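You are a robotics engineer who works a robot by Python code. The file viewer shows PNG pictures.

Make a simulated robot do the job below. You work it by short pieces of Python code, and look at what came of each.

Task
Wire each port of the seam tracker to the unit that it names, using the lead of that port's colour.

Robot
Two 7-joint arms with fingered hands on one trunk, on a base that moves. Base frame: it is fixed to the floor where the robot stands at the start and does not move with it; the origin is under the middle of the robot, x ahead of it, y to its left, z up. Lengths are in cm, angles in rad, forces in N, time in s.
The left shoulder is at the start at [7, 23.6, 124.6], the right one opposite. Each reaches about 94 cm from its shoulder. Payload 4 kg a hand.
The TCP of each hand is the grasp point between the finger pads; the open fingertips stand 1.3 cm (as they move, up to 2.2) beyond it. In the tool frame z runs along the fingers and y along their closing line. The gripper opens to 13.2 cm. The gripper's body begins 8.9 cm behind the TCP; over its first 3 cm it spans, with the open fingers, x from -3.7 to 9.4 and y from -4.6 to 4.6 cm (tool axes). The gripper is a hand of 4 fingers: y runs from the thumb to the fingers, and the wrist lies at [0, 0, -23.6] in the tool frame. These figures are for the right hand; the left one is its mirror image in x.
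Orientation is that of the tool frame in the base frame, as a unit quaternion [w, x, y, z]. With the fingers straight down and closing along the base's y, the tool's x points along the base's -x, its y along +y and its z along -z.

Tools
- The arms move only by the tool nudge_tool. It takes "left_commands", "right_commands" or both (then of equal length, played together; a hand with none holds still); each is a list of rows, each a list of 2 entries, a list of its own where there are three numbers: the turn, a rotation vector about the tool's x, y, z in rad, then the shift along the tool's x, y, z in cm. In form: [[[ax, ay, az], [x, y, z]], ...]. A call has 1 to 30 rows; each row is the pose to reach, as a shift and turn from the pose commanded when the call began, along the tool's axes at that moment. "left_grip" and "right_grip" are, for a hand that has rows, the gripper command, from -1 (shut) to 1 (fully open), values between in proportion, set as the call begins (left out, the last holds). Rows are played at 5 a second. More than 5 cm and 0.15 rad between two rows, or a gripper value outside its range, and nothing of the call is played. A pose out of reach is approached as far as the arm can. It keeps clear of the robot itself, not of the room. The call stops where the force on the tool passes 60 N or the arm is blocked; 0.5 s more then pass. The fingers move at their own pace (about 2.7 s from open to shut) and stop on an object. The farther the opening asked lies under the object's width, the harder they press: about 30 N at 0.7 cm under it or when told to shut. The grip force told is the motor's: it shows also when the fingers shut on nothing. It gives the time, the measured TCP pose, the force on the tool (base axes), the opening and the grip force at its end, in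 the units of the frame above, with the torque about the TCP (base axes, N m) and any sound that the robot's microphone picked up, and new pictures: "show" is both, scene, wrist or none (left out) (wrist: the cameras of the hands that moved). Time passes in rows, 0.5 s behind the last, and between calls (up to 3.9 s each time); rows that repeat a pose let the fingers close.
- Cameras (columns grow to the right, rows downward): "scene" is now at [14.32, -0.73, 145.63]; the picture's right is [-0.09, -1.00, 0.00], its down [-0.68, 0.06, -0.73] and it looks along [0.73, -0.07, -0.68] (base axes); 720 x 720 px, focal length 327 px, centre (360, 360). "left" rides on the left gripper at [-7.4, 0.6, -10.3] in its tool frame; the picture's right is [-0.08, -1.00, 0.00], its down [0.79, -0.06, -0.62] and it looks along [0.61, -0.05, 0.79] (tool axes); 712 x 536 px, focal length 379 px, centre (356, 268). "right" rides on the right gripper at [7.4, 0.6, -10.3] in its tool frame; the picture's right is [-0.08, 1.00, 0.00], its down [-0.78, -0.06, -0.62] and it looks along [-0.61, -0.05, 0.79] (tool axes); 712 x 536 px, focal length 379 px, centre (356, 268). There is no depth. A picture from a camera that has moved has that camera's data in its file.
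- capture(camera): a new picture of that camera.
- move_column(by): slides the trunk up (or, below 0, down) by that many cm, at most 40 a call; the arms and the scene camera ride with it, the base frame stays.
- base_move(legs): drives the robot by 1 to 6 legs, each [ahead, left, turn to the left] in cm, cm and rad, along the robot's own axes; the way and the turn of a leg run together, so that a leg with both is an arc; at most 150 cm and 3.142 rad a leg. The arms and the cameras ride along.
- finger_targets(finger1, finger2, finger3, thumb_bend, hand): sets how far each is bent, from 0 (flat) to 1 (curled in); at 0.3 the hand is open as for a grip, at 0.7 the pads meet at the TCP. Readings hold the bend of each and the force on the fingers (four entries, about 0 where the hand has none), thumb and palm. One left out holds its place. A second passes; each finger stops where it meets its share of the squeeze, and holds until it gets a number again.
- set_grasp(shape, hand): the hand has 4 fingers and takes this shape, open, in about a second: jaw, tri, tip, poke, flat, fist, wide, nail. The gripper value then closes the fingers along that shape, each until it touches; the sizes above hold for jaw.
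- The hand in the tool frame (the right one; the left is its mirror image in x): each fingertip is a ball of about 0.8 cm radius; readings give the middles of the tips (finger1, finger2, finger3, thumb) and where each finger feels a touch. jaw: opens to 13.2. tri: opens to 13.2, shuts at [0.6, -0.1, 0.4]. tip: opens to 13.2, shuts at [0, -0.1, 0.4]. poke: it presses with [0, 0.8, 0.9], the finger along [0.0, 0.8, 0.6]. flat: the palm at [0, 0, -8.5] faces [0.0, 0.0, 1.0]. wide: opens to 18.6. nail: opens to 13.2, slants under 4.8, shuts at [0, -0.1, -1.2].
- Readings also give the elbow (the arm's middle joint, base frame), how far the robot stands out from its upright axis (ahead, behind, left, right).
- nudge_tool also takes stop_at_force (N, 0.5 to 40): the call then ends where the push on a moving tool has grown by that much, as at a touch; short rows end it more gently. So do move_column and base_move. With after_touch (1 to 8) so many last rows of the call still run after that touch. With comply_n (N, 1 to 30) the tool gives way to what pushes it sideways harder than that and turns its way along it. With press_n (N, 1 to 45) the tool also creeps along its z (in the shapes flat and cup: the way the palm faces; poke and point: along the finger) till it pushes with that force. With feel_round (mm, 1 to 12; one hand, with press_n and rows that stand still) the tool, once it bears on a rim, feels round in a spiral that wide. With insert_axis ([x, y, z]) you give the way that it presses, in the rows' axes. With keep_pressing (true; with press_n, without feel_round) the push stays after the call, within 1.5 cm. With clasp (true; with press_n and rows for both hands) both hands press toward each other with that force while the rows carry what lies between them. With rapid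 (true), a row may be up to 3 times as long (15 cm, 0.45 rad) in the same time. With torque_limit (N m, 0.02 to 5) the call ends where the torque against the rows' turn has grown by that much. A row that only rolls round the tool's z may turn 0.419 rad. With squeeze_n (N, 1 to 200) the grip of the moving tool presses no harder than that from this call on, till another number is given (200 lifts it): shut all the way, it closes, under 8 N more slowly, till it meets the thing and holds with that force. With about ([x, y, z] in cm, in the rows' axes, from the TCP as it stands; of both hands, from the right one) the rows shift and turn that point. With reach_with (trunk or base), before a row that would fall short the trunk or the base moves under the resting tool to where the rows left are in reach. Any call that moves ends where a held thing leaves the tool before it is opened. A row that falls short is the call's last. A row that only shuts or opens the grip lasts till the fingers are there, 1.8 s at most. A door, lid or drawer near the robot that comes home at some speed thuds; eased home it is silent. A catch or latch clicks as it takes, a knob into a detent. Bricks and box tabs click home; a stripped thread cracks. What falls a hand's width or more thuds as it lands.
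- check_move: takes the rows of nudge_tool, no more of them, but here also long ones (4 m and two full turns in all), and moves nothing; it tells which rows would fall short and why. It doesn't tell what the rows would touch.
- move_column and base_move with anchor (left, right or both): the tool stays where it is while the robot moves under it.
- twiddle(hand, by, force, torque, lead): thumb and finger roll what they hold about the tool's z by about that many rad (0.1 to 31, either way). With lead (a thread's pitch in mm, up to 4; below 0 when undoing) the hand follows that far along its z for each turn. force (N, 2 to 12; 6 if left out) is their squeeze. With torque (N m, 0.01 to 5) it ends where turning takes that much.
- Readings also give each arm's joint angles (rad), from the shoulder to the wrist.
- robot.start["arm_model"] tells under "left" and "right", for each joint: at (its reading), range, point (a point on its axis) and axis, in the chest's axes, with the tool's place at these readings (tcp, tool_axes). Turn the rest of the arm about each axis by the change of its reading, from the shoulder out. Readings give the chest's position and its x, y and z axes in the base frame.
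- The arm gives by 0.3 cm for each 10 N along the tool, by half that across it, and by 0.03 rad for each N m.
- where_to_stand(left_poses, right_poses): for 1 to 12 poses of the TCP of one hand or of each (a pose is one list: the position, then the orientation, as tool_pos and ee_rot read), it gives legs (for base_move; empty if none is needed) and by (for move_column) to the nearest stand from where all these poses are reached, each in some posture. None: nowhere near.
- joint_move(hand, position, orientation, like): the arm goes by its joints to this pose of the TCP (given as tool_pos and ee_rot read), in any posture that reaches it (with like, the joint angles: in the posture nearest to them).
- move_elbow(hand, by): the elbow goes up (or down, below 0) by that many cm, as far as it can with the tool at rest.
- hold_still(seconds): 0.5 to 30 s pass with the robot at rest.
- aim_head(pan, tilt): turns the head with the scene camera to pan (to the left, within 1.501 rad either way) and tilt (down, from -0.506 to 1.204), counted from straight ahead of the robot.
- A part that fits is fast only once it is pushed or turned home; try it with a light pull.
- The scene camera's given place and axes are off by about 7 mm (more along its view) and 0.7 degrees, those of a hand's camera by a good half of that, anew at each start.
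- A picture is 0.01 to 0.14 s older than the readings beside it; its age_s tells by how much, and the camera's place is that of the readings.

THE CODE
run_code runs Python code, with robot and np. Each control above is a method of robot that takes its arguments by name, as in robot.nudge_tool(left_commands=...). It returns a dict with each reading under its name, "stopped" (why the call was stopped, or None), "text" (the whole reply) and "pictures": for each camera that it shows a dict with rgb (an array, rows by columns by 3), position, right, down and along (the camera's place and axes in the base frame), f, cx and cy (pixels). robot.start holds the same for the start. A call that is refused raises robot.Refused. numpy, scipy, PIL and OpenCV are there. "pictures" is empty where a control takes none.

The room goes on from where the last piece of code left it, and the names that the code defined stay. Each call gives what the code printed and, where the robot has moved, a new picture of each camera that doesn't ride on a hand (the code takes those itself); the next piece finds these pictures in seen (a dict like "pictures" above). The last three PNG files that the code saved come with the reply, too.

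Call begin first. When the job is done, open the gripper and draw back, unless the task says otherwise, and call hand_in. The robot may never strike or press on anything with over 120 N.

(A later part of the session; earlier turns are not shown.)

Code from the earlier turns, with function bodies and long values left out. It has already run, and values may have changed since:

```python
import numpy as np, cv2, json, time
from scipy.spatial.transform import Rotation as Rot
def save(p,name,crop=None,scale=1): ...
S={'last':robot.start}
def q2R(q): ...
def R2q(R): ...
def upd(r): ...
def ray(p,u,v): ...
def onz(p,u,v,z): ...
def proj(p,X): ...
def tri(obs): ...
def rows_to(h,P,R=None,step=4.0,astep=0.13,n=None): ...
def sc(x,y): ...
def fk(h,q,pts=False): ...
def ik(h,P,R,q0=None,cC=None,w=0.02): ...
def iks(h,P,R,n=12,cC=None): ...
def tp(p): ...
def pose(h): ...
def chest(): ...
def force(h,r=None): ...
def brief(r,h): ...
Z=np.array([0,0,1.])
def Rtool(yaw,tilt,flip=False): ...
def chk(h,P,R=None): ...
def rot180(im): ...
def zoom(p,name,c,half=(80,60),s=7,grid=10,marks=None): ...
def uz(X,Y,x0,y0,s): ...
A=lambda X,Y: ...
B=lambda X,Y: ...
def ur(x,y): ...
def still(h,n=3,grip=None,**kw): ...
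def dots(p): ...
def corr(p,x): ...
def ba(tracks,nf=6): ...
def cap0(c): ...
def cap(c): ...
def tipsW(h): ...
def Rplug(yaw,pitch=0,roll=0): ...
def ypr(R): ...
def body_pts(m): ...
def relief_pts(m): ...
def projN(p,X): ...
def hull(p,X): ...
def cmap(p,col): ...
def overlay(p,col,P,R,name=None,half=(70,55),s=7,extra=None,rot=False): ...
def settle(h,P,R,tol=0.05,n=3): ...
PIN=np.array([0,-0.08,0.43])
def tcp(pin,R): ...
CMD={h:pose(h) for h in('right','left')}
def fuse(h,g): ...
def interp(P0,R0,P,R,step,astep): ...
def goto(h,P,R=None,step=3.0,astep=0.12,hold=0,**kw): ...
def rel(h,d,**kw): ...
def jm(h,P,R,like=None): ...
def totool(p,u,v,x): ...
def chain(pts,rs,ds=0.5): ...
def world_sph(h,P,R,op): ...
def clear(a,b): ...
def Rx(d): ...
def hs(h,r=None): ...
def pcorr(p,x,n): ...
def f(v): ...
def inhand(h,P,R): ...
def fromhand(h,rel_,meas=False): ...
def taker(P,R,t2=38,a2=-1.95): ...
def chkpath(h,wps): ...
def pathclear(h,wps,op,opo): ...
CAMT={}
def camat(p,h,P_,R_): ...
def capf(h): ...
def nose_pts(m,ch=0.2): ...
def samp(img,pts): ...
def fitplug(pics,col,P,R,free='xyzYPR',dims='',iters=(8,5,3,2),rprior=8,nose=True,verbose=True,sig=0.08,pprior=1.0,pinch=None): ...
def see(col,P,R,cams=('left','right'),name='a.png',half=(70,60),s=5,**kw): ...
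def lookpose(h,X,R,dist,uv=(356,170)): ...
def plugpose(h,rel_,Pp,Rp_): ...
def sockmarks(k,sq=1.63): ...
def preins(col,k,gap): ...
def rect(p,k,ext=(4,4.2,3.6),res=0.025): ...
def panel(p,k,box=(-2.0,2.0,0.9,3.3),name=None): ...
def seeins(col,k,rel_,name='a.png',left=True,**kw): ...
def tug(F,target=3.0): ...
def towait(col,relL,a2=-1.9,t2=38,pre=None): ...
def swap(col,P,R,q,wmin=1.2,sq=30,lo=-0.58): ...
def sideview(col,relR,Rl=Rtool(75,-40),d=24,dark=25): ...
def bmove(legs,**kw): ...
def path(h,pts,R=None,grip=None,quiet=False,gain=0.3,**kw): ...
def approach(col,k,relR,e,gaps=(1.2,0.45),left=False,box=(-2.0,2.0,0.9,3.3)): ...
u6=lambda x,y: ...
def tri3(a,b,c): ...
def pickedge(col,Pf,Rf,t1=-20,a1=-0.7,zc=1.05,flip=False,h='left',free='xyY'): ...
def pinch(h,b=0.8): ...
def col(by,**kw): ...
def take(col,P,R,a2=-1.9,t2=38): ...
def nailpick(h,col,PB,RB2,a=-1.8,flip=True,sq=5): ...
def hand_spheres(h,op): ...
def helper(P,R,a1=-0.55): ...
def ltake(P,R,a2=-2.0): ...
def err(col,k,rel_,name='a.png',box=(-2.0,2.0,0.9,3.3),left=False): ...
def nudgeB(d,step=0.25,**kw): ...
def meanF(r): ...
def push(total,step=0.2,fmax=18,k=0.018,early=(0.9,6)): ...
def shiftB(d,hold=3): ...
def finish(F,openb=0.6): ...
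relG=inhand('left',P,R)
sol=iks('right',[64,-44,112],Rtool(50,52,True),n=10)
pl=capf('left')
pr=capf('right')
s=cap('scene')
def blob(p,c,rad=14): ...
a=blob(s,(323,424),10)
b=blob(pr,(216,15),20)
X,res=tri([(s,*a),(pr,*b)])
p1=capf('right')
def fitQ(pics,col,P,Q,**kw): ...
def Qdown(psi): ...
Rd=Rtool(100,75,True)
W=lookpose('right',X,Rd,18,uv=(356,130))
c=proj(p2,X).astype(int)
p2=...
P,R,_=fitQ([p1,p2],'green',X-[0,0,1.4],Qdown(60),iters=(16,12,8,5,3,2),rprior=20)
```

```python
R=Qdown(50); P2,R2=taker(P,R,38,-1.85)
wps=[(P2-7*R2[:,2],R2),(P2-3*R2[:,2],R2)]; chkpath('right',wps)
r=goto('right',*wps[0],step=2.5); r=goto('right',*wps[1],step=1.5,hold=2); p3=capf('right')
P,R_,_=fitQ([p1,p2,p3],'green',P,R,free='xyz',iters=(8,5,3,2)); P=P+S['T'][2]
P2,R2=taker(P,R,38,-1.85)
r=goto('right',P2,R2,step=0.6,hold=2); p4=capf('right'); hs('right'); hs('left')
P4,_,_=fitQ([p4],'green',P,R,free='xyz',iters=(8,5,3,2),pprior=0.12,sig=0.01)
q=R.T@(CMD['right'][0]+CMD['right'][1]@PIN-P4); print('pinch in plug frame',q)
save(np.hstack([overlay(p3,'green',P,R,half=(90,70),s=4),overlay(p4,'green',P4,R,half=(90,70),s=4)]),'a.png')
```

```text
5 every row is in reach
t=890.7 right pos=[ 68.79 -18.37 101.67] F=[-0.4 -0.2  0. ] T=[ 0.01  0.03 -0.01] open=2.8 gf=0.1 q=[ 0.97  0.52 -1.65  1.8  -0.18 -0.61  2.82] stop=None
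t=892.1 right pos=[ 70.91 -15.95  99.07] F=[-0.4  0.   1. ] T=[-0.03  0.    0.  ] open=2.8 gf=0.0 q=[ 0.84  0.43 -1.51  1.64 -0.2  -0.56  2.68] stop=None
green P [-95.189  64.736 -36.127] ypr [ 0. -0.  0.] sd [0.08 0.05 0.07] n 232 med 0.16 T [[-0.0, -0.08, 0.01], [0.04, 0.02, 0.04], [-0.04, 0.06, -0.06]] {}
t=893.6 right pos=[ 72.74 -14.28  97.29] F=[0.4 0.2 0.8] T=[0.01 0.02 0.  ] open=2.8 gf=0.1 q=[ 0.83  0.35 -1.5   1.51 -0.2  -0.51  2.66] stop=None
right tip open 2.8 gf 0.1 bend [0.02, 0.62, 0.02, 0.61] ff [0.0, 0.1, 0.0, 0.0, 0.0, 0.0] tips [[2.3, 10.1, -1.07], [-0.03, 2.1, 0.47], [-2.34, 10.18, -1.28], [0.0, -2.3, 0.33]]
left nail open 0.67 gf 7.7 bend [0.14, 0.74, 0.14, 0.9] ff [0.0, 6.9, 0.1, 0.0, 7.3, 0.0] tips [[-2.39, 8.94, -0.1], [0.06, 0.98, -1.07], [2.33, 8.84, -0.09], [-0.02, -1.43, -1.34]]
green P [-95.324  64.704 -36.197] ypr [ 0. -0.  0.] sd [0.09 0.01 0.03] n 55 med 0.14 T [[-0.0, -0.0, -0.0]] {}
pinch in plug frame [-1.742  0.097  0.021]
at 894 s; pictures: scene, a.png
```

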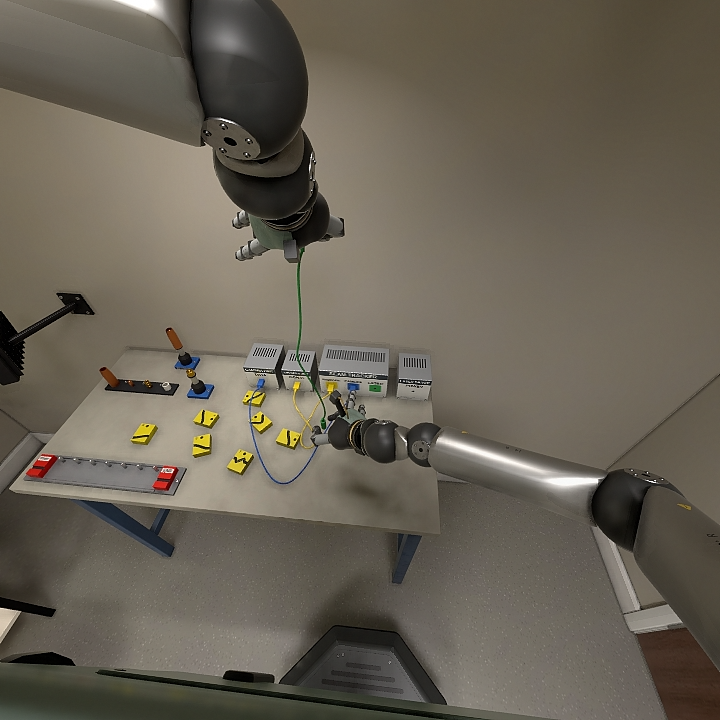

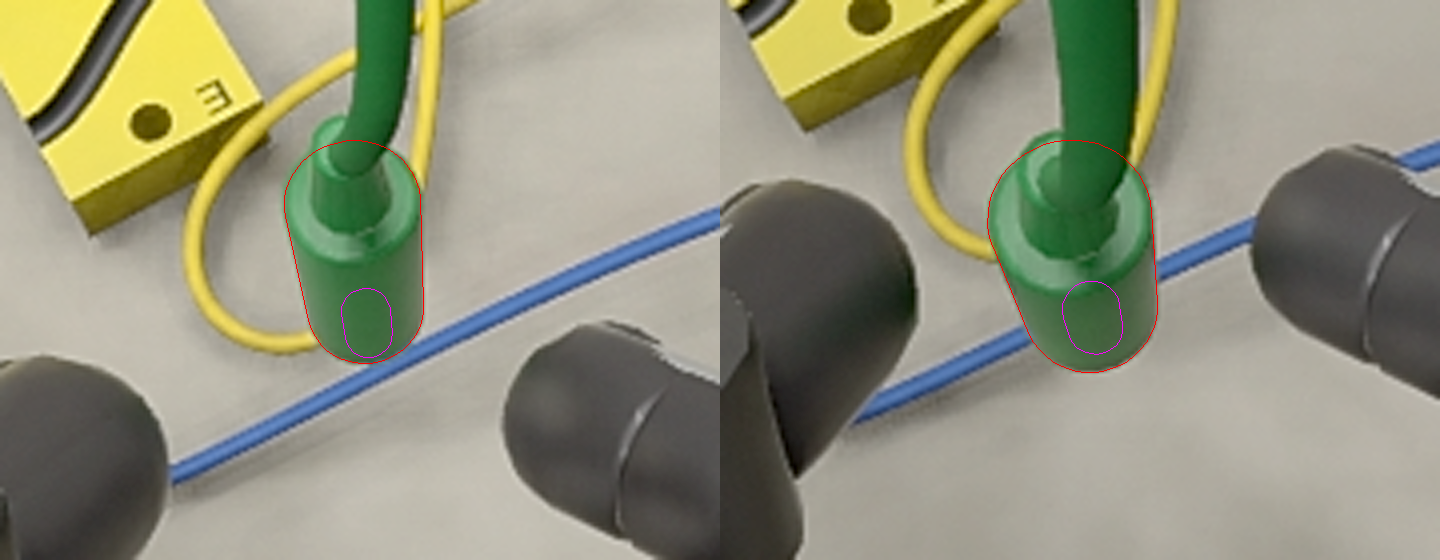

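```python
goto('right',CMD['right'][0]+R@[-0.08,-0.1,-0.06],gain=0,quiet=True)
relR=inhand('right',P4,R)
r=still('right',10,-1,squeeze_n=20); hs('right'); print(r.get('right_touch')); hs('left')
p5=capf('right'); P5,R5,_=fitQ([p5],'green',P4,R,iters=(8,5,3,2),pprior=0.15,sig=0.01,rprior=5)
print(R.T@(P5-P4)); overlay(p5,'green',P5,R5,half=(90,70),s=6,name='a.png');
```

```text
right tip open 0.92 gf 20.2 bend [0.27, 0.69, 0.27, 0.66] ff [0.1, 18.4, 0.0, 0.0, 18.4, 0.0] tips [[2.35, 7.88, 0.31], [-0.02, 1.05, 0.5], [-2.37, 7.63, 0.24], [0.06, -1.36, 0.27]]
[None, [0.05, 0.5, 0.56], None, [-0.01, -0.79, 0.25]]
left nail open 0.67 gf 8.3 bend [0.14, 0.74, 0.14, 0.9] ff [0.1, 6.9, 0.1, 0.0, 7.2, 0.0] tips [[-2.39, 8.94, -0.1], [0.06, 0.98, -1.07], [2.33, 8.84, -0.09], [-0.02, -1.43, -1.34]]
green P [-95.317  64.463 -36.074] ypr [-1.8  0.5 -0. ] sd [0.15 0.04 0.03 1.13 1.57] n 16 med 0.19 T [[0.0, -0.0, 0.0]] {}
[ 0.008 -0.241  0.123]
at 897 s; pictures: scene, a.png
```

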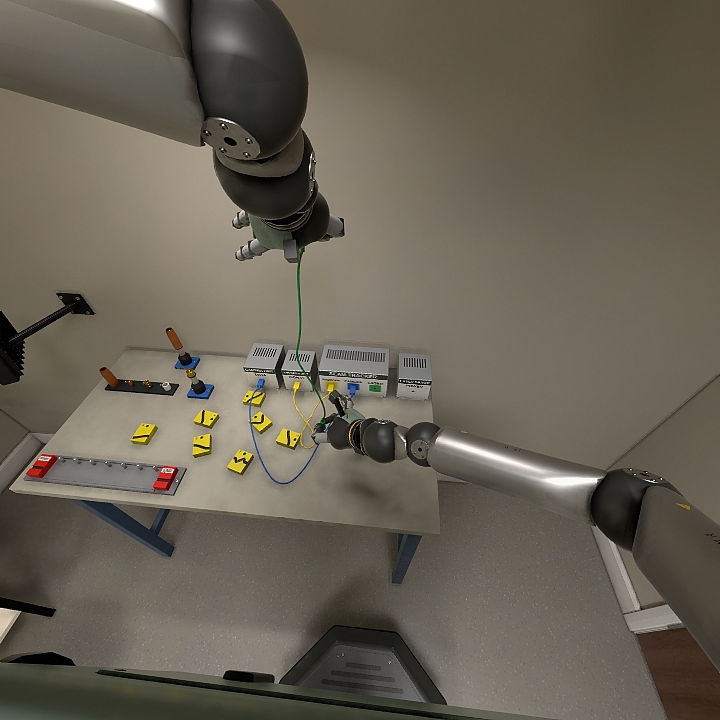

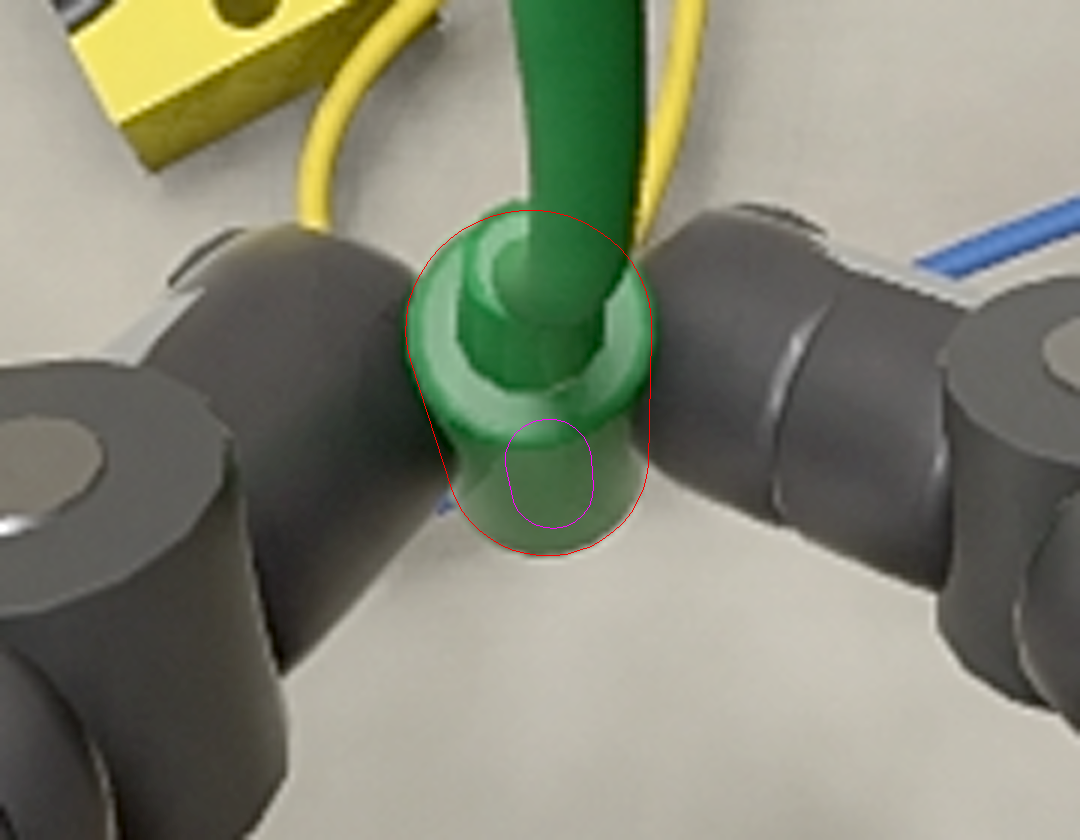

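```python
relR=inhand('right',P5,R5); R0=CMD['right'][1]
def rollz(R,deg): return R@Rot.from_rotvec([0,0,np.radians(deg)]).as_matrix()
Rend=Rtool(55,60,False)
wps=[([72,-22,108],rollz(Rtool(50,54,True),-25)),([71,-33,122],rollz(Rtool(52,57,True),-95)),([71,-39,134],rollz(Rtool(55,60,True),-150)),([71,-40,143],Rend)]
chkpath('right',wps); out=pathclear('right',wps,0.9,('n',0.7))
assert min(o[0] for o in out)>3
for P_,R_ in wps:
    r=goto('right',P_,R_,step=1.3,astep=0.1); assert not r['stopped']
hs('right'); hs('left'); print(r.get('right_touch'))
overlay(capf('right'),'green',*fromhand('right',relR),half=(150,110),s=3,name='a.png');
```

```text
13 right hand would fall short: row 13 (row 13: joint 5, 7 at its end (1 is at the shoulder); short by 2.6 cm and 3.473 rad; another posture of the arm reaches the last pose; with reach_with the robot looks for a place from which the rows are in reach)
clearance, lowest z [(22.04, 95.9), (14.26, 107.2), (11.54, 120.3), (12.71, 132.4)]
t=900.0 right pos=[ 71.99 -21.99 108.04] F=[-0.6 -0.4  0.7] T=[0.01 0.   0.03] open=0.92 gf=19.9 q=[ 1.03  0.64 -1.52  1.88 -0.34 -0.54  2.45] stop=None
t=904.0 right pos=[ 70.81 -32.93 122.18] F=[ 1.4 -0.3 -0.3] T=[ 0.02  0.   -0.03] open=0.92 gf=20.2 q=[ 1.4   1.03 -1.57  2.19 -0.48 -0.29  1.48] stop=None
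t=906.8 right pos=[ 70.97 -39.06 133.97] F=[ 0.1 -0.6  0.7] T=[-0.   -0.03  0.  ] open=0.92 gf=20.2 q=[ 1.64  1.22 -1.48  2.2  -0.63  0.04  0.62] stop=None
t=908.7 right pos=[ 70.77 -40.04 143.21] F=[ 0.4 -0.1  0.5] T=[ 0.05  0.01 -0.01] open=0.92 gf=20.1 q=[ 1.87  1.2  -1.46  2.16 -0.77  0.18  0.25] stop=None
right tip open 0.92 gf 20.1 bend [0.27, 0.69, 0.27, 0.66] ff [0.0, 18.3, 0.0, 0.0, 18.3, 0.1] tips [[2.35, 7.88, 0.31], [-0.02, 1.05, 0.5], [-2.37, 7.63, 0.24], [0.06, -1.36, 0.27]]
left nail open 0.61 gf 8.4 bend [0.14, 0.74, 0.14, 0.89] ff [0.0, 6.3, 0.1, 0.0, 6.7, 0.0] tips [[-2.39, 8.94, -0.1], [0.06, 0.98, -1.07], [2.33, 8.84, -0.09], [-0.02, -1.43, -1.34]]
[None, [0.01, 0.48, 0.39], None, [0.01, -0.79, 0.32]]
at 909 s; pictures: scene, a.png
```

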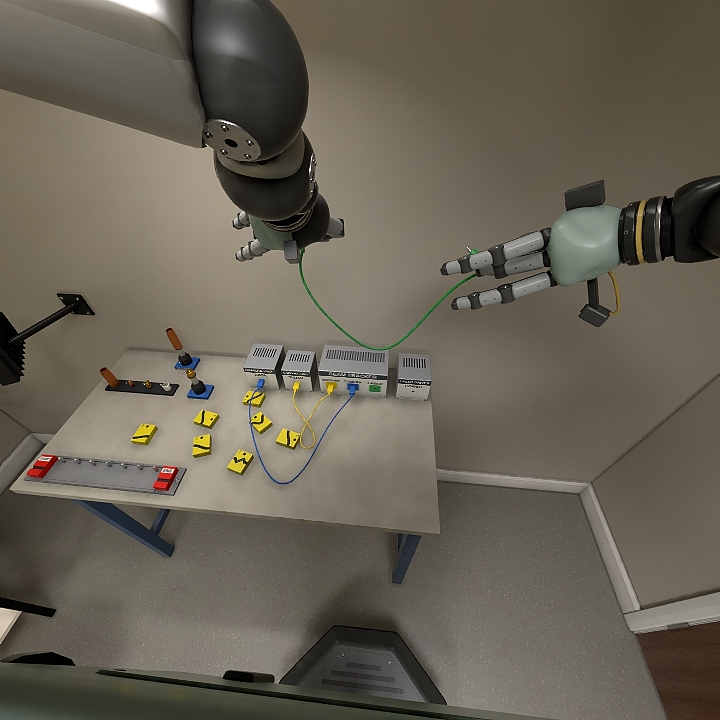

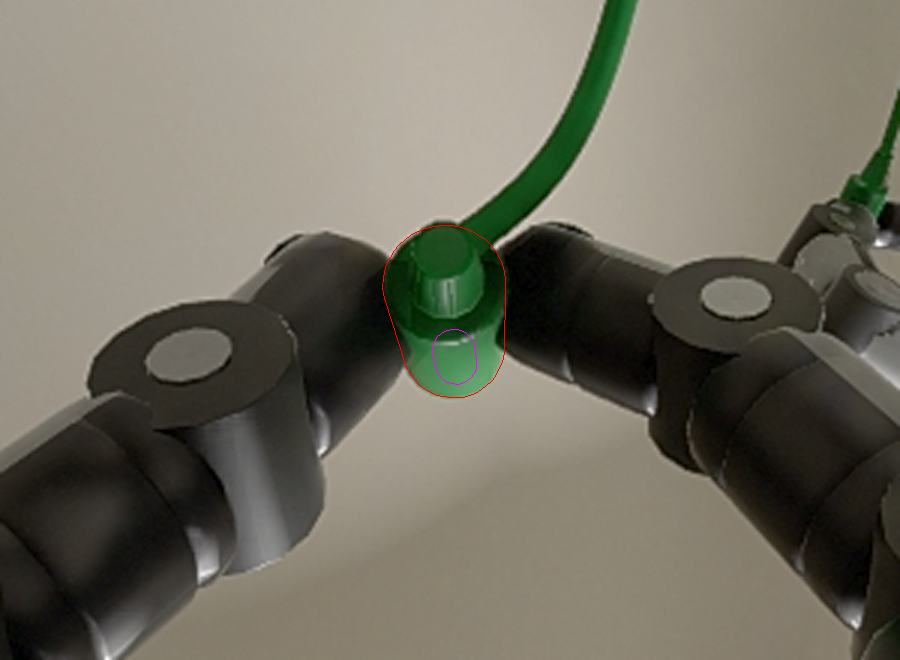

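```python
wl=[([74,-13,128],Rtool(30,40,False)),([72,-17,113],Rtool(60,20,False)),([70,-22,103],Rtool(80,8,False))]
chkpath('left',wl); out=pathclear('left',wl,('n',0.7),0.9); assert min(o[0] for o in out)>3
for P_,R_ in wl:
    r=goto('left',P_,R_,step=1.5,astep=0.08); assert not r['stopped']
hs('left')
r=goto('right',[71,-31,143],Rend,step=1.0); hs('right')
s=cap('scene'); save(cv2.resize(s['rgb'][200:500,260:520],None,fx=3.5,fy=3.5,interpolation=cv2.INTER_CUBIC),'b.png'); save(rot180(capf('left')['rgb']),'a.png')
```

```text
7 every row is in reach
clearance, lowest z [(7.15, 125.3), (4.42, 110.9), (6.55, 101.4)]
t=911.3 left pos=[ 74.16 -13.   127.75] F=[-0.2  0.3 -0.6] T=[-0.01  0.03  0.03] open=0.61 gf=7.9 q=[ 2.3   0.19 -2.2   1.98 -1.29 -0.1  -0.97] stop=None
t=914.1 left pos=[ 71.8  -16.89 112.87] F=[ 0.1  1.1 -0.1] T=[-0.01  0.01  0.  ] open=0.6 gf=8.1 q=[ 1.94  0.08 -2.19  1.6  -1.26  0.14 -0.66] stop=None
t=916.1 left pos=[ 70.   -21.79 102.94] F=[-0.8 -0.6  0.3] T=[-0.01 -0.    0.01] open=0.6 gf=8.0 q=[ 1.7   0.07 -2.16  1.41 -1.15  0.16 -0.4 ] stop=None
left nail open 0.6 gf 8.0 bend [0.14, 0.74, 0.14, 0.89] ff [0.0, 6.8, 0.0, 0.1, 6.9, 0.0] tips [[-2.39, 8.94, -0.1], [0.06, 0.98, -1.07], [2.33, 8.84, -0.09], [-0.02, -1.43, -1.34]]
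t=918.4 right pos=[ 70.96 -30.9  142.9 ] F=[ 1.1 -0.1 -0.5] T=[-0.    0.02  0.  ] open=0.92 gf=19.9 q=[ 1.85  0.97 -1.43  2.16 -0.78 -0.    0.39] stop=None
right tip open 0.92 gf 19.9 bend [0.27, 0.69, 0.27, 0.66] ff [0.0, 18.5, 0.0, 0.0, 18.4, 0.1] tips [[2.35, 7.88, 0.31], [-0.02, 1.05, 0.5], [-2.37, 7.63, 0.24], [0.06, -1.36, 0.27]]
at 918 s; pictures: scene, b.png, a.png
```

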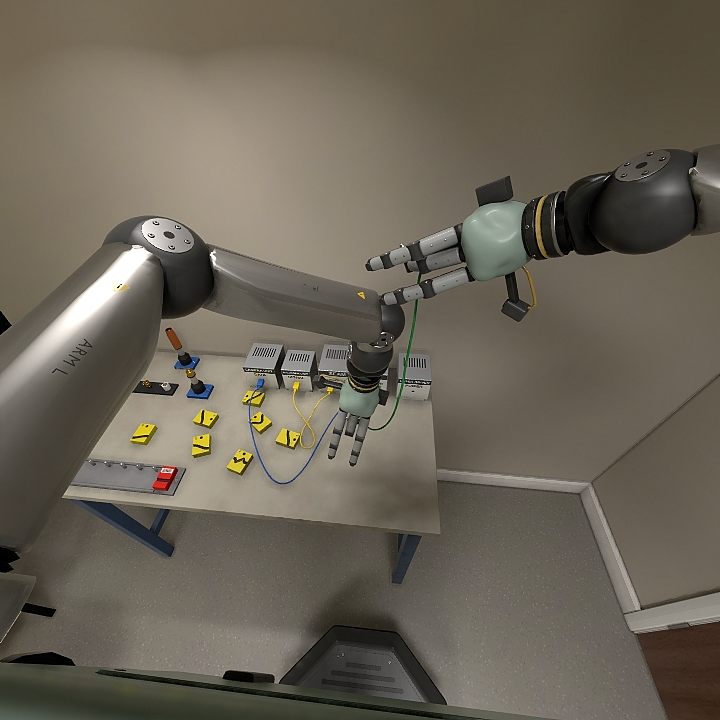

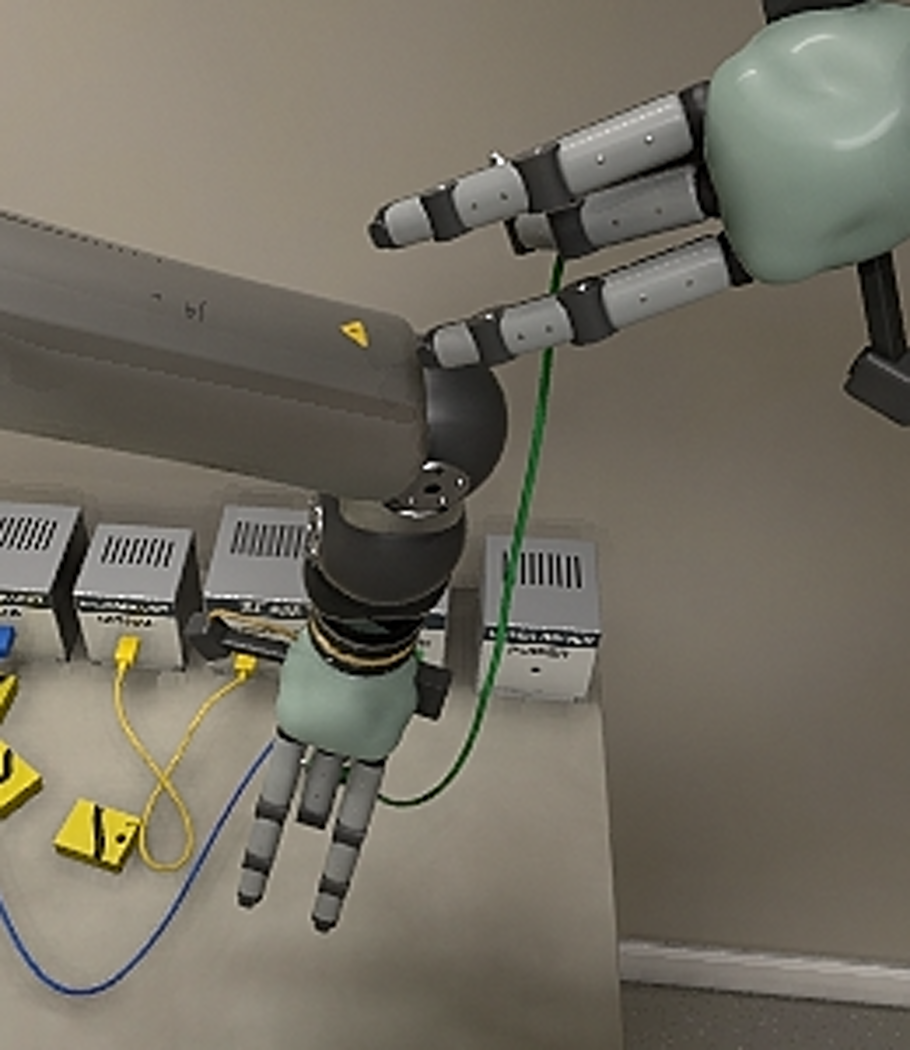

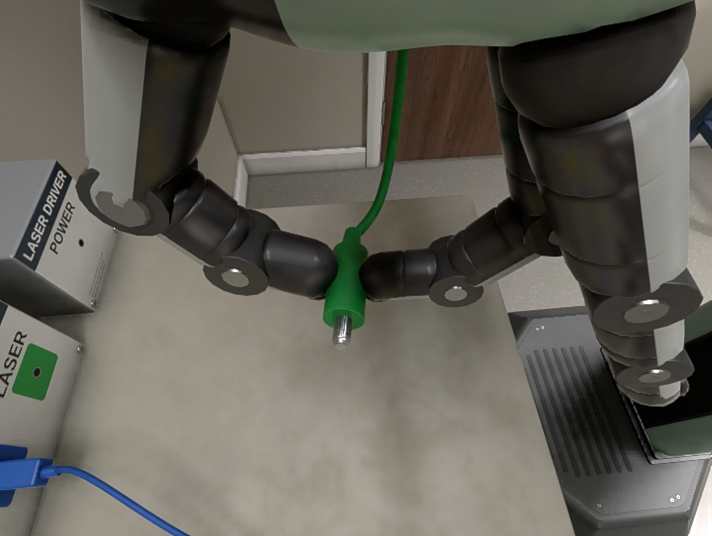

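```python
r=goto('left',[70,-23,100.5],step=1.0)
r=still('left',7,-0.55); hs('left')
r=goto('left',[68,-8,101],Rtool(60,10,False),step=2.5)
upd(robot.set_grasp(shape='tip',hand='left')); r=still('left',10,-0.58,squeeze_n=20); hs('left'); hs('right')
s=cap('scene'); save(cv2.resize(s['rgb'][200:500,260:520],None,fx=3.5,fy=3.5,interpolation=cv2.INTER_CUBIC),'b.png')
X=np.array([69.3,-33.3,96.5]); print(proj(s,X))
for psi,t in ((-35,72),(-75,72),(-40,52)):
    Rd=Rtool(psi,t,False); W=lookpose('left',X,Rd,19,uv=(356,130))
    print(psi,W,[(o[0].round(2).tolist(),round(o[1],2)) for o in iks('left',W,Rd,n=8)][:3])
```

```text
t=919.4 left pos=[ 69.99 -23.01 100.46] F=[0.  0.4 0.6] T=[ 0.02  0.04 -0.01] open=0.59 gf=8.0 q=[ 1.64  0.02 -2.17  1.34 -1.13  0.14 -0.4 ] stop=None
left nail open 2.99 gf 0.0 bend [0.05, 0.66, 0.02, 0.5] ff [0.1, 0.1, 0.0, 0.0, 0.1, 0.1] tips [[-2.32, 9.82, -0.83], [0.02, 2.35, -1.1], [2.26, 10.31, -1.2], [0.0, -2.46, -1.18]]
t=925.4 left pos=[ 68.12  -8.01 101.13] F=[ 0.6 -0.8 -0.5] T=[0.02 0.01 0.02] open=2.99 gf=0.1 q=[ 1.66  0.45 -2.15  1.69 -1.14 -0.12 -0.87] stop=None
left tip open 2.85 gf 0.1 bend [0.01, 0.62, 0.0, 0.61] ff [0.1, 0.0, 0.1, 0.0, 0.0, 0.0] tips [[-2.34, 10.28, -1.2], [-0.05, 2.21, 0.48], [2.29, 10.31, -1.29], [0.02, -2.39, 0.28]]
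right tip open 0.92 gf 19.8 bend [0.26, 0.69, 0.27, 0.66] ff [0.0, 18.6, 0.1, 0.0, 18.6, 0.1] tips [[2.29, 7.78, 0.41], [-0.02, 1.05, 0.5], [-2.37, 7.63, 0.24], [0.06, -1.36, 0.27]]
[404.57  444.606]
-35 [ 63.031 -29.172  97.517] [([0.0, 0.52, -1.02, 1.81, 0.35, -0.23, 1.91], np.float64(0.7))]
-75 [ 67.151 -26.108  97.517] [([0.34, 0.57, -0.74, 1.41, -0.73, 0.3, 1.89], np.float64(0.74))]
-40 [ 64.028 -29.156 100.022] [([0.02, 0.44, -0.71, 1.99, -0.24, -0.77, 2.04], np.float64(0.52))]
at 932 s; pictures: scene, b.png
```

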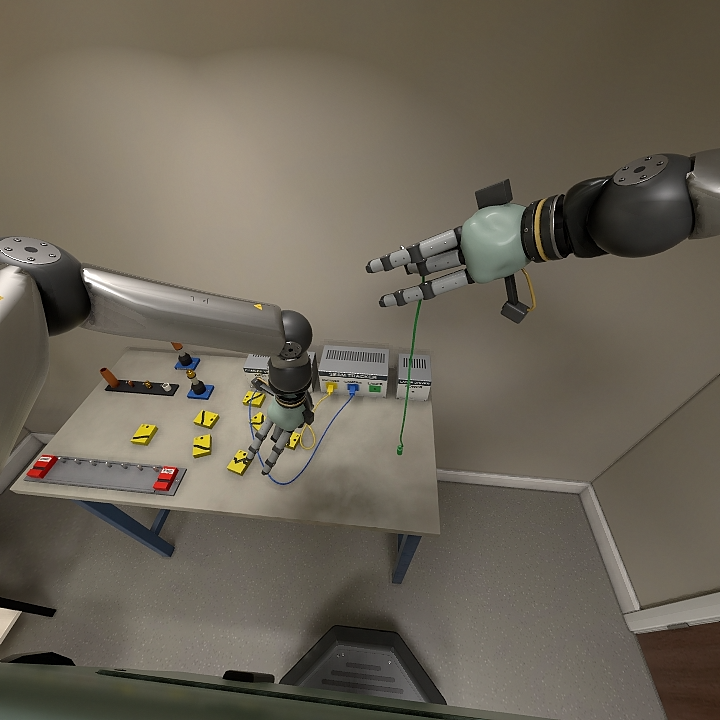

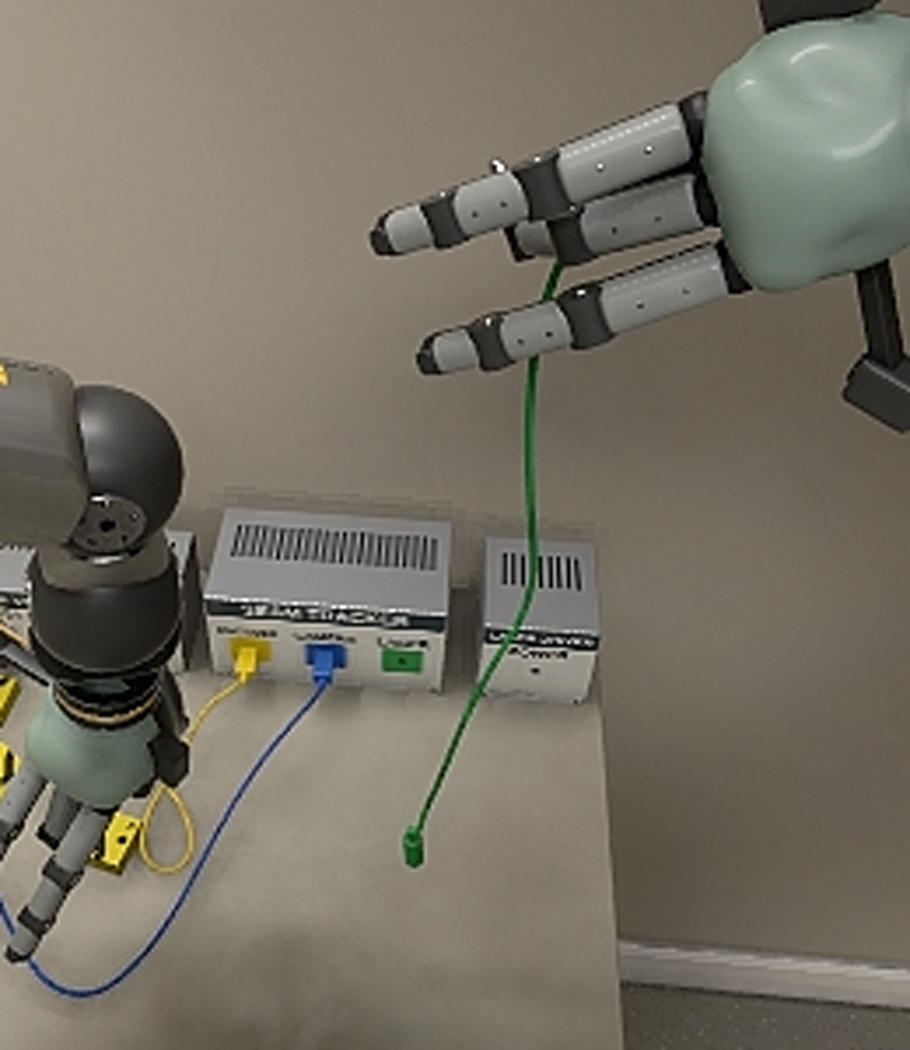

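```python
r=goto('left',[66,2,112],step=3)
Rd=Rtool(-40,58,False); sol=iks('left',[62,-4,110],Rd,n=10); print([(o[0].round(2).tolist(),round(o[1],2)) for o in sol])
q0=min(sol,key=lambda o:np.abs(o[0]-[0,0.5,-0.7,2,-0.3,-0.6,2]).sum())[0]
r=jm('left',[62,-4,110],Rd,like=q0)
s=cap('scene'); a=blob(s,(400,451),10); o,d=ray(s,*a); X=o+d*(96.3-o[2])/d[2]; print(X)
pics=[]
for psi in(-80,-30):
    Rd=Rtool(psi,72,False); W=lookpose('left',X,Rd,19,uv=(356,130)); chkpath('left',[(W,Rd)])
    r=goto('left',W,Rd,step=2.5,hold=2); pics.append(capf('left'))
save(np.hstack([p['rgb'] for p in pics]),'a.png'); hs('right')
```

```text
t=937.5 left pos=[ 66.2    1.82 112.05] F=[-0.8  0.8 -0.3] T=[0.01 0.01 0.02] open=2.85 gf=0.1 q=[ 1.94  0.77 -2.16  1.94 -1.27 -0.01 -0.99] stop=None
[([-0.41, 0.72, 0.26, 2.23, -0.88, -0.24, 2.4], np.float64(0.28)), ([0.03, 1.5, -0.76, 2.26, 0.01, -0.16, 2.65], np.float64(0.26))]
t=943.6 left pos=[ 62.07  -4.02 110.01] F=[0.3 0.7 0.1] T=[ 0.01 -0.02  0.  ] open=2.89 gf=0.0 q=[ 0.09  1.5  -0.83  2.26  0.02 -0.16  2.65] stop=None
code136:4: RuntimeWarning: invalid value encountered in scalar divide
  w=np.clip(d-0.55*d.max(),0,None); ys,xs=np.indices(d.shape); return x0+(w*xs).sum()/w.sum(),y0+(w*ys).sum()/w.sum()
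[nan nan nan]
Traceback (most recent call last):
  File "code143", line 8, in <module>
    Rd=Rtool(psi,72,False); W=lookpose('left',X,Rd,19,uv=(356,130)); chkpath('left',[(W,Rd)])
                                                                     ~~~~~~~^^^^^^^^^^^^^^^^^
  File "code40", line 8, in chkpath
    for q in interp(*cur,P,R,8,0.3): rows.append([Rot.from_matrix(R0.T@q[1]).as_rotvec().tolist(),(R0.T@(q[0]-p0)).tolist()])
             ~~~~~~^^^^^^^^^^^^^^^^
  File "code27", line 24, in interp
    n=max(1,int(np.ceil(max(np.linalg.norm(P-P0)/step,np.linalg.norm(rv)/astep))))
            ~~~^^^^^^^^^^^^^^^^^^^^^^^^^^^^^^^^^^^^^^^^^^^^^^^^^^^^^^^^^^^^^^^^^^
ValueError: cannot convert float NaN to integer
at 944 s; pictures: scene
```

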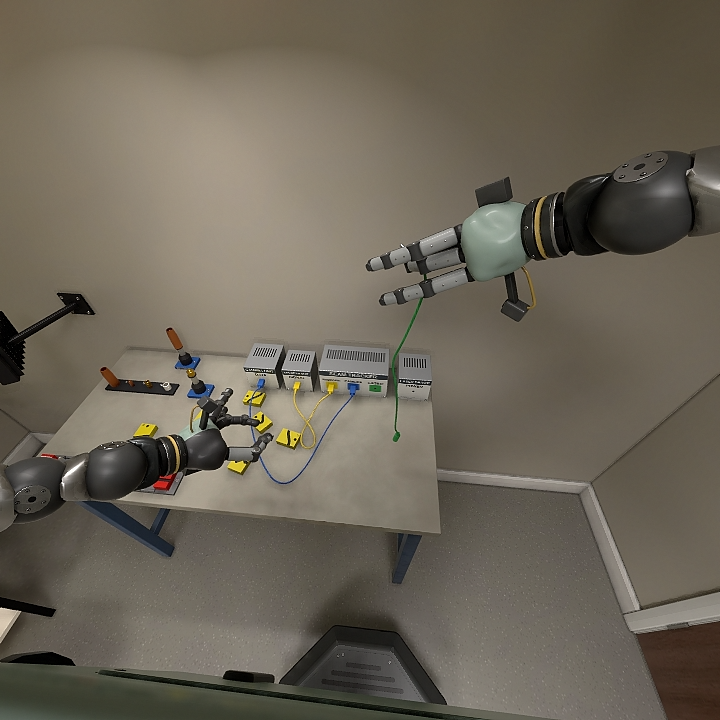

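```python
def track(n,dt):
    for i in range(n):
        upd(robot.hold_still(seconds=dt)); s=cap('scene'); print(S['last']['clock'],np.round(blob(s,(400,445),28),1))
    return s
track(1,8); s=track(5,0.5); hs('right')
save(cv2.resize(s['rgb'][200:500,260:520],None,fx=3,fy=3,interpolation=cv2.INTER_CUBIC),'b.png')
```

```text
956.4 [396.1 438. ]
956.9 [396.1 437.9]
957.4 [396.1 438. ]
957.9 [396.1 437.9]
958.4 [396.1 438. ]
958.9 [396.1 438. ]
right tip open 0.92 gf 19.9 bend [0.26, 0.69, 0.27, 0.66] ff [0.0, 18.5, 0.0, 0.1, 18.5, 0.0] tips [[2.29, 7.78, 0.41], [-0.02, 1.05, 0.5], [-2.37, 7.63, 0.24], [0.06, -1.36, 0.27]]
at 959 s; pictures: scene, b.png
```

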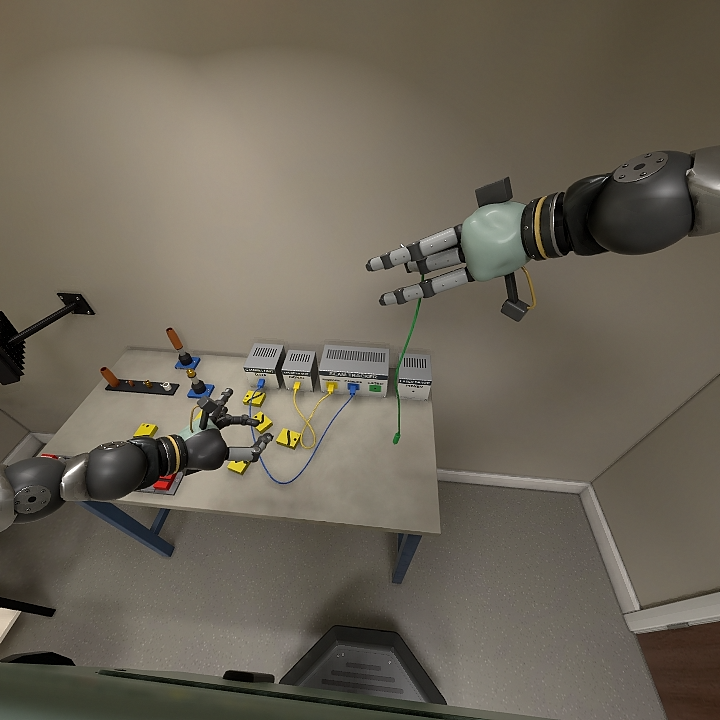

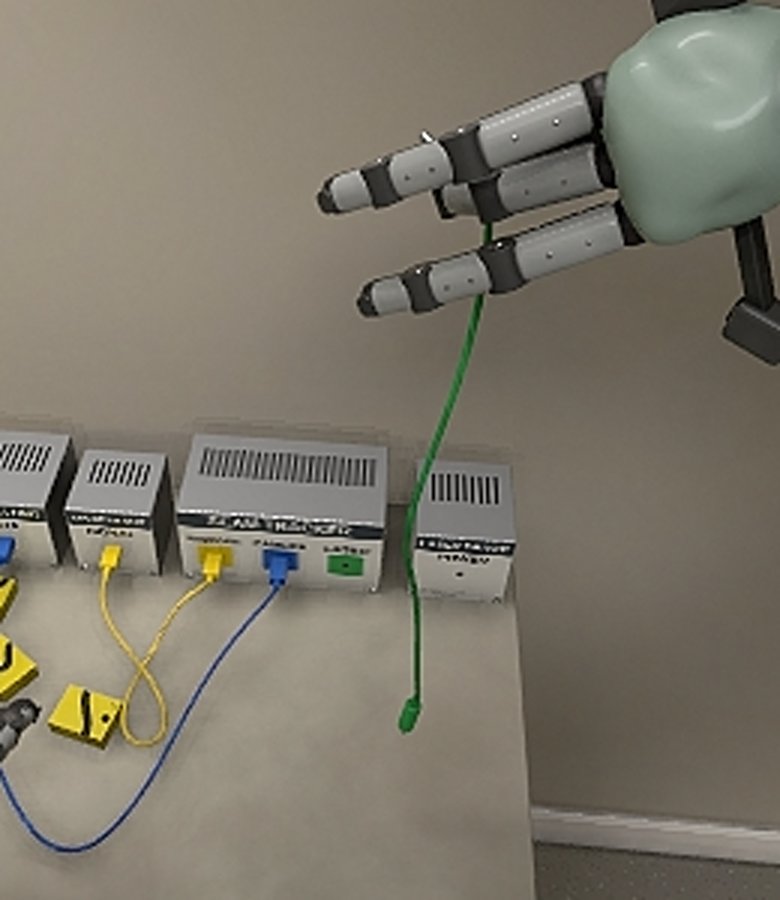

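```python
a=blob(s,(396,438),12); o,d=ray(s,*a); X=o+d*(96.3-o[2])/d[2]; print(X)
pics=[]
for psi in(-75,-30):
    Rd=Rtool(psi,72,False); W=lookpose('left',X,Rd,19.5,uv=(356,130)); chkpath('left',[(W,Rd)])
    r=goto('left',W,Rd,step=2.5,hold=2); pics.append(capf('left'))
obs=[(p,*blob(p,proj(p,X).astype(int),70)) for p in pics]; X,res=tri(obs); print(X,res)
P,R,_=fitQ(pics,'green',X-[0,0,1.4],Qdown(-45),iters=(16,12,8,5,3,2),rprior=20); print(P,R[:,0])
save(np.hstack([overlay(p,'green',P+t,R,half=(60,70),s=5) for p,t in zip(pics,S['T'])]),'a.png')
```

```text
[ 70.803 -31.169  96.3  ]
4 every row is in reach
t=961.8 left pos=[ 68.48 -23.61  97.71] F=[ 0.  -1.2 -0.1] T=[-0.   -0.03 -0.03] open=2.89 gf=0.1 q=[ 0.48  0.69 -0.99  1.42 -0.52  0.42  2.06] stop=None
3 every row is in reach
t=964.6 left pos=[ 64.03 -27.42  97.61] F=[ 0.5 -0.3  0.5] T=[ 0.01  0.01 -0.05] open=2.89 gf=0.1 q=[-0.08  0.48 -0.92  1.83  0.37 -0.23  1.85] stop=None
[ 70.355 -31.74   97.15 ] [0.19205630435441406, 0.19205630435441834]
green P [-95.678 -27.329 -71.956] ypr [-2.1  9.5  0. ] sd [0.1  0.06 0.1  0.37 0.93] n 169 med 0.1 T [[0.03, 0.0, 0.01], [-0.03, -0.0, -0.01]] {}
[ 70.205 -31.556  95.678] [-0.091  0.143 -0.985]
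at 965 s; pictures: scene, a.png
```

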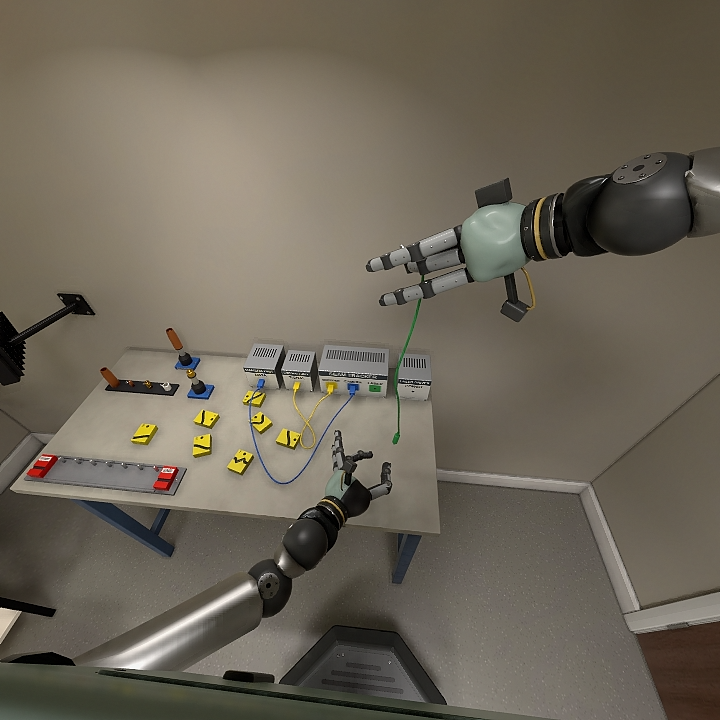

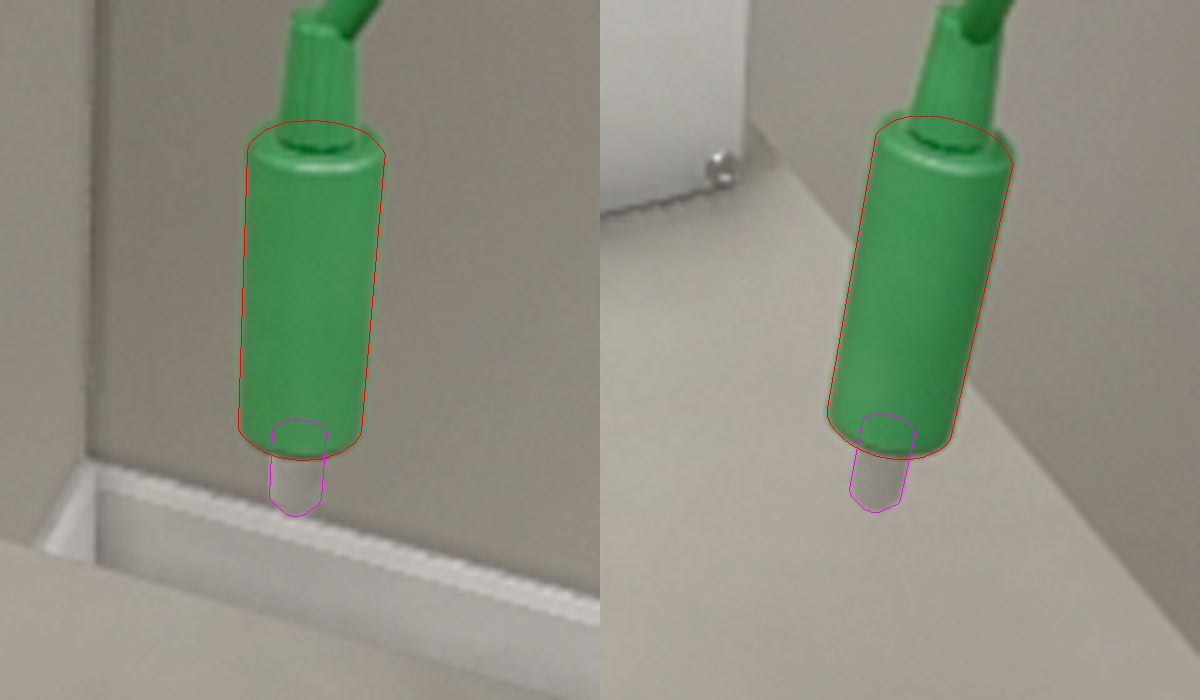

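```python
s=cap('scene')
def cdist(p,thr=0.1):
    m=(cmap(p,'green')>thr).astype(np.uint8); return cv2.distanceTransform(1-m,cv2.DIST_L2,3)
Ds=[(p,cdist(p)) for p in [s]+pics]
for dz in (4,5,6,7,8,9,10):
    g=np.array([[P[0]+a,P[1]+b,P[2]+dz] for a in np.arange(-7,7,0.1) for b in np.arange(-7,7,0.1)]); c=np.zeros(len(g)); n=np.zeros(len(g))
    for p,D in Ds:
        uv=projN(p,g); ok=(uv[:,0]>0)&(uv[:,1]>0)&(uv[:,0]<D.shape[1]-1)&(uv[:,1]<D.shape[0]-1); uv=np.clip(uv,0,[D.shape[1]-1,D.shape[0]-1]).round().astype(int)
        c+=np.where(ok,D[uv[:,1],uv[:,0]]*np.linalg.norm(g-p['position'],axis=1)/p['f'],0.3); n+=ok
    i=np.argmin(c); print(dz,(g[i]-P).round(1),c[i].round(2),n[i])
save(np.hstack([p['rgb'] for p in pics]),'a.png')
for psi in (-100,-85,-70):
    Q=Qdown(psi); Rp=Rot.align_vectors([R[:,0]],[Q[:,0]])[0].as_matrix()@Q; P2,R2=ltake(P,Rp,-1.85)
    print(psi,'cam',(P2+R2@CAMT['left'][0]-P).round(1)); chkpath('left',[(P2-7*R2[:,2],R2),(P2,R2)])
```

```text
4 [-0. -0.  4.] 0.0 3.0
5 [-0.7  0.1  5. ] 0.13 3.0
6 [-0.8  0.2  6. ] 0.24 3.0
7 [-2.6  0.9  7. ] 0.3 2.0
8 [-4.2  0.5  8. ] 0.6 1.0
9 [-5.7  0.9  9. ] 0.6 1.0
10 [-6.3  1.2 10. ] 0.6 1.0
-100 cam [ 2.7  1.4 14.7]
6 every row is in reach
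-85 cam [ 1.8  1.7 14.8]
5 every row is in reach
-70 cam [ 0.8  1.6 14.9]
4 every row is in reach
at 965 s; pictures: scene, a.png
```

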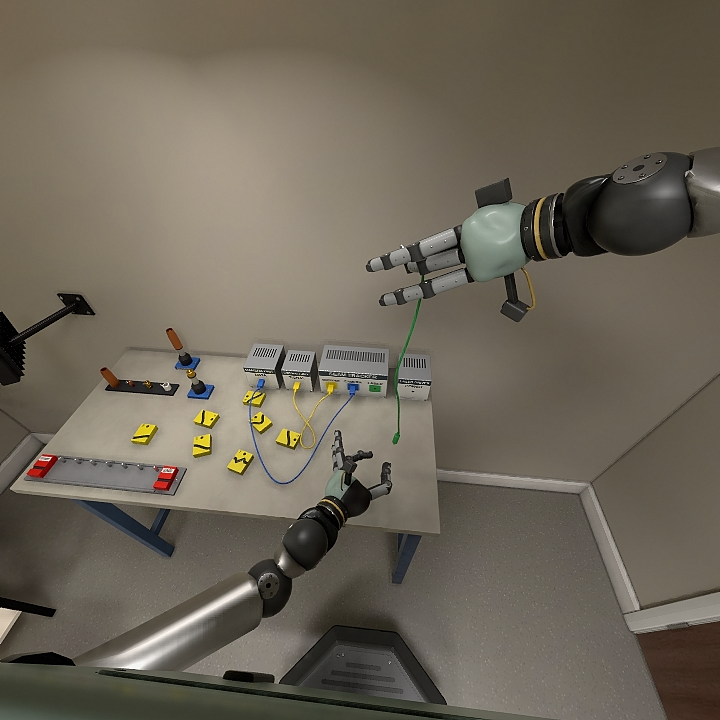

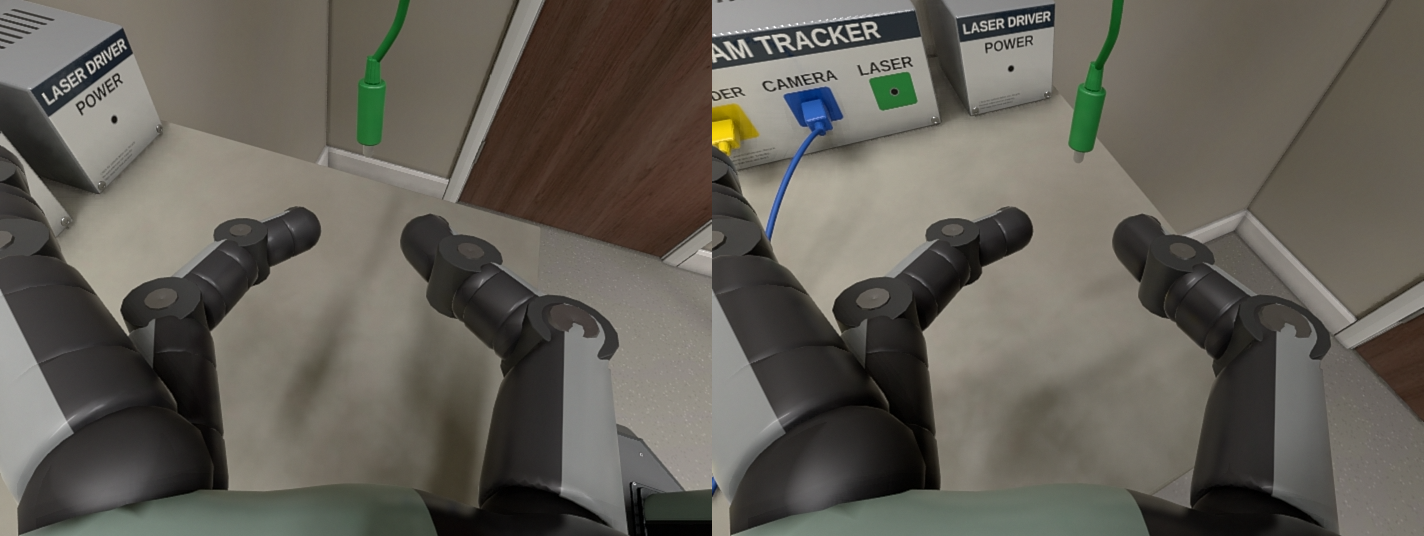

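```python
Q=Qdown(-105); Rp=Rot.align_vectors([R[:,0]],[Q[:,0]])[0].as_matrix()@Q; P2,R2=ltake(P,Rp,-1.9)
wps=[(P2-9*R2[:,2]+[0,2,0],R2),(P2-3*R2[:,2],R2)]; chkpath('left',wps)
r=goto('left',*wps[0],step=2.5); r=goto('left',*wps[1],step=1.2,hold=3); p3=capf('left')
P,Rp,_=fitQ(pics+[p3],'green',P,Rp,iters=(8,5,3,2)); P=P+S['T'][2]; print(Rp[:,0])
P2,R2=ltake(P,Rp,-1.9)
r=goto('left',P2,R2,step=0.6,hold=3); p4=capf('left'); hs('left')
P4,_,_=fitQ([p4],'green',P,Rp,free='xyz',iters=(8,5,3,2),pprior=0.12,sig=0.01)
q=Rp.T@(CMD['left'][0]+CMD['left'][1]@PIN-P4); print('pinch in plug frame',q)
save(np.hstack([overlay(p3,'green',P,Rp,half=(90,70),s=4),overlay(p4,'green',P4,Rp,half=(90,70),s=4)]),'a.png')
```

```text
6 every row is in reach
t=967.5 left pos=[ 73.05 -23.96 104.27] F=[ 0.1 -0.2 -0.9] T=[ 0.   -0.02 -0.02] open=2.88 gf=0.0 q=[ 1.21  0.33 -1.35  0.85 -1.35  0.45  1.82] stop=None
t=970.5 left pos=[ 71.29 -29.46 100.1 ] F=[-0.1 -0.   0.4] T=[ 0.03 -0.   -0.01] open=2.88 gf=0.1 q=[ 1.17  0.24 -1.44  0.85 -1.2   0.44  1.92] stop=None
green P [-105.246  -63.274   -0.686] ypr [0.5 0.3 0. ] sd [0.07 0.06 0.06 0.44 0.45] n 237 med 0.14 T [[0.04, -0.02, 0.03], [-0.02, -0.01, 0.02], [-0.02, 0.04, -0.05]] {}
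[-0.097  0.151 -0.984]
t=972.4 left pos=[ 70.45 -31.64  97.79] F=[0.  0.  0.4] T=[ 0.02 -0.04  0.  ] open=2.88 gf=0.0 q=[ 1.14  0.18 -1.46  0.79 -1.18  0.44  1.91] stop=None
left tip open 2.88 gf 0.0 bend [0.01, 0.62, 0.0, 0.61] ff [0.0, 0.0, 0.0, 0.0, 0.0, 0.0] tips [[-2.34, 10.28, -1.2], [-0.03, 2.1, 0.51], [2.31, 10.35, -1.24], [0.02, -2.39, 0.28]]
green P [-105.802  -62.415   -0.058] ypr [ 0. -0.  0.] sd [0.09 0.01 0.03] n 61 med 0.28 T [[-0.0, -0.0, 0.0]] {}
pinch in plug frame [-1.832  0.026 -0.067]
at 972 s; pictures: scene, a.png
```

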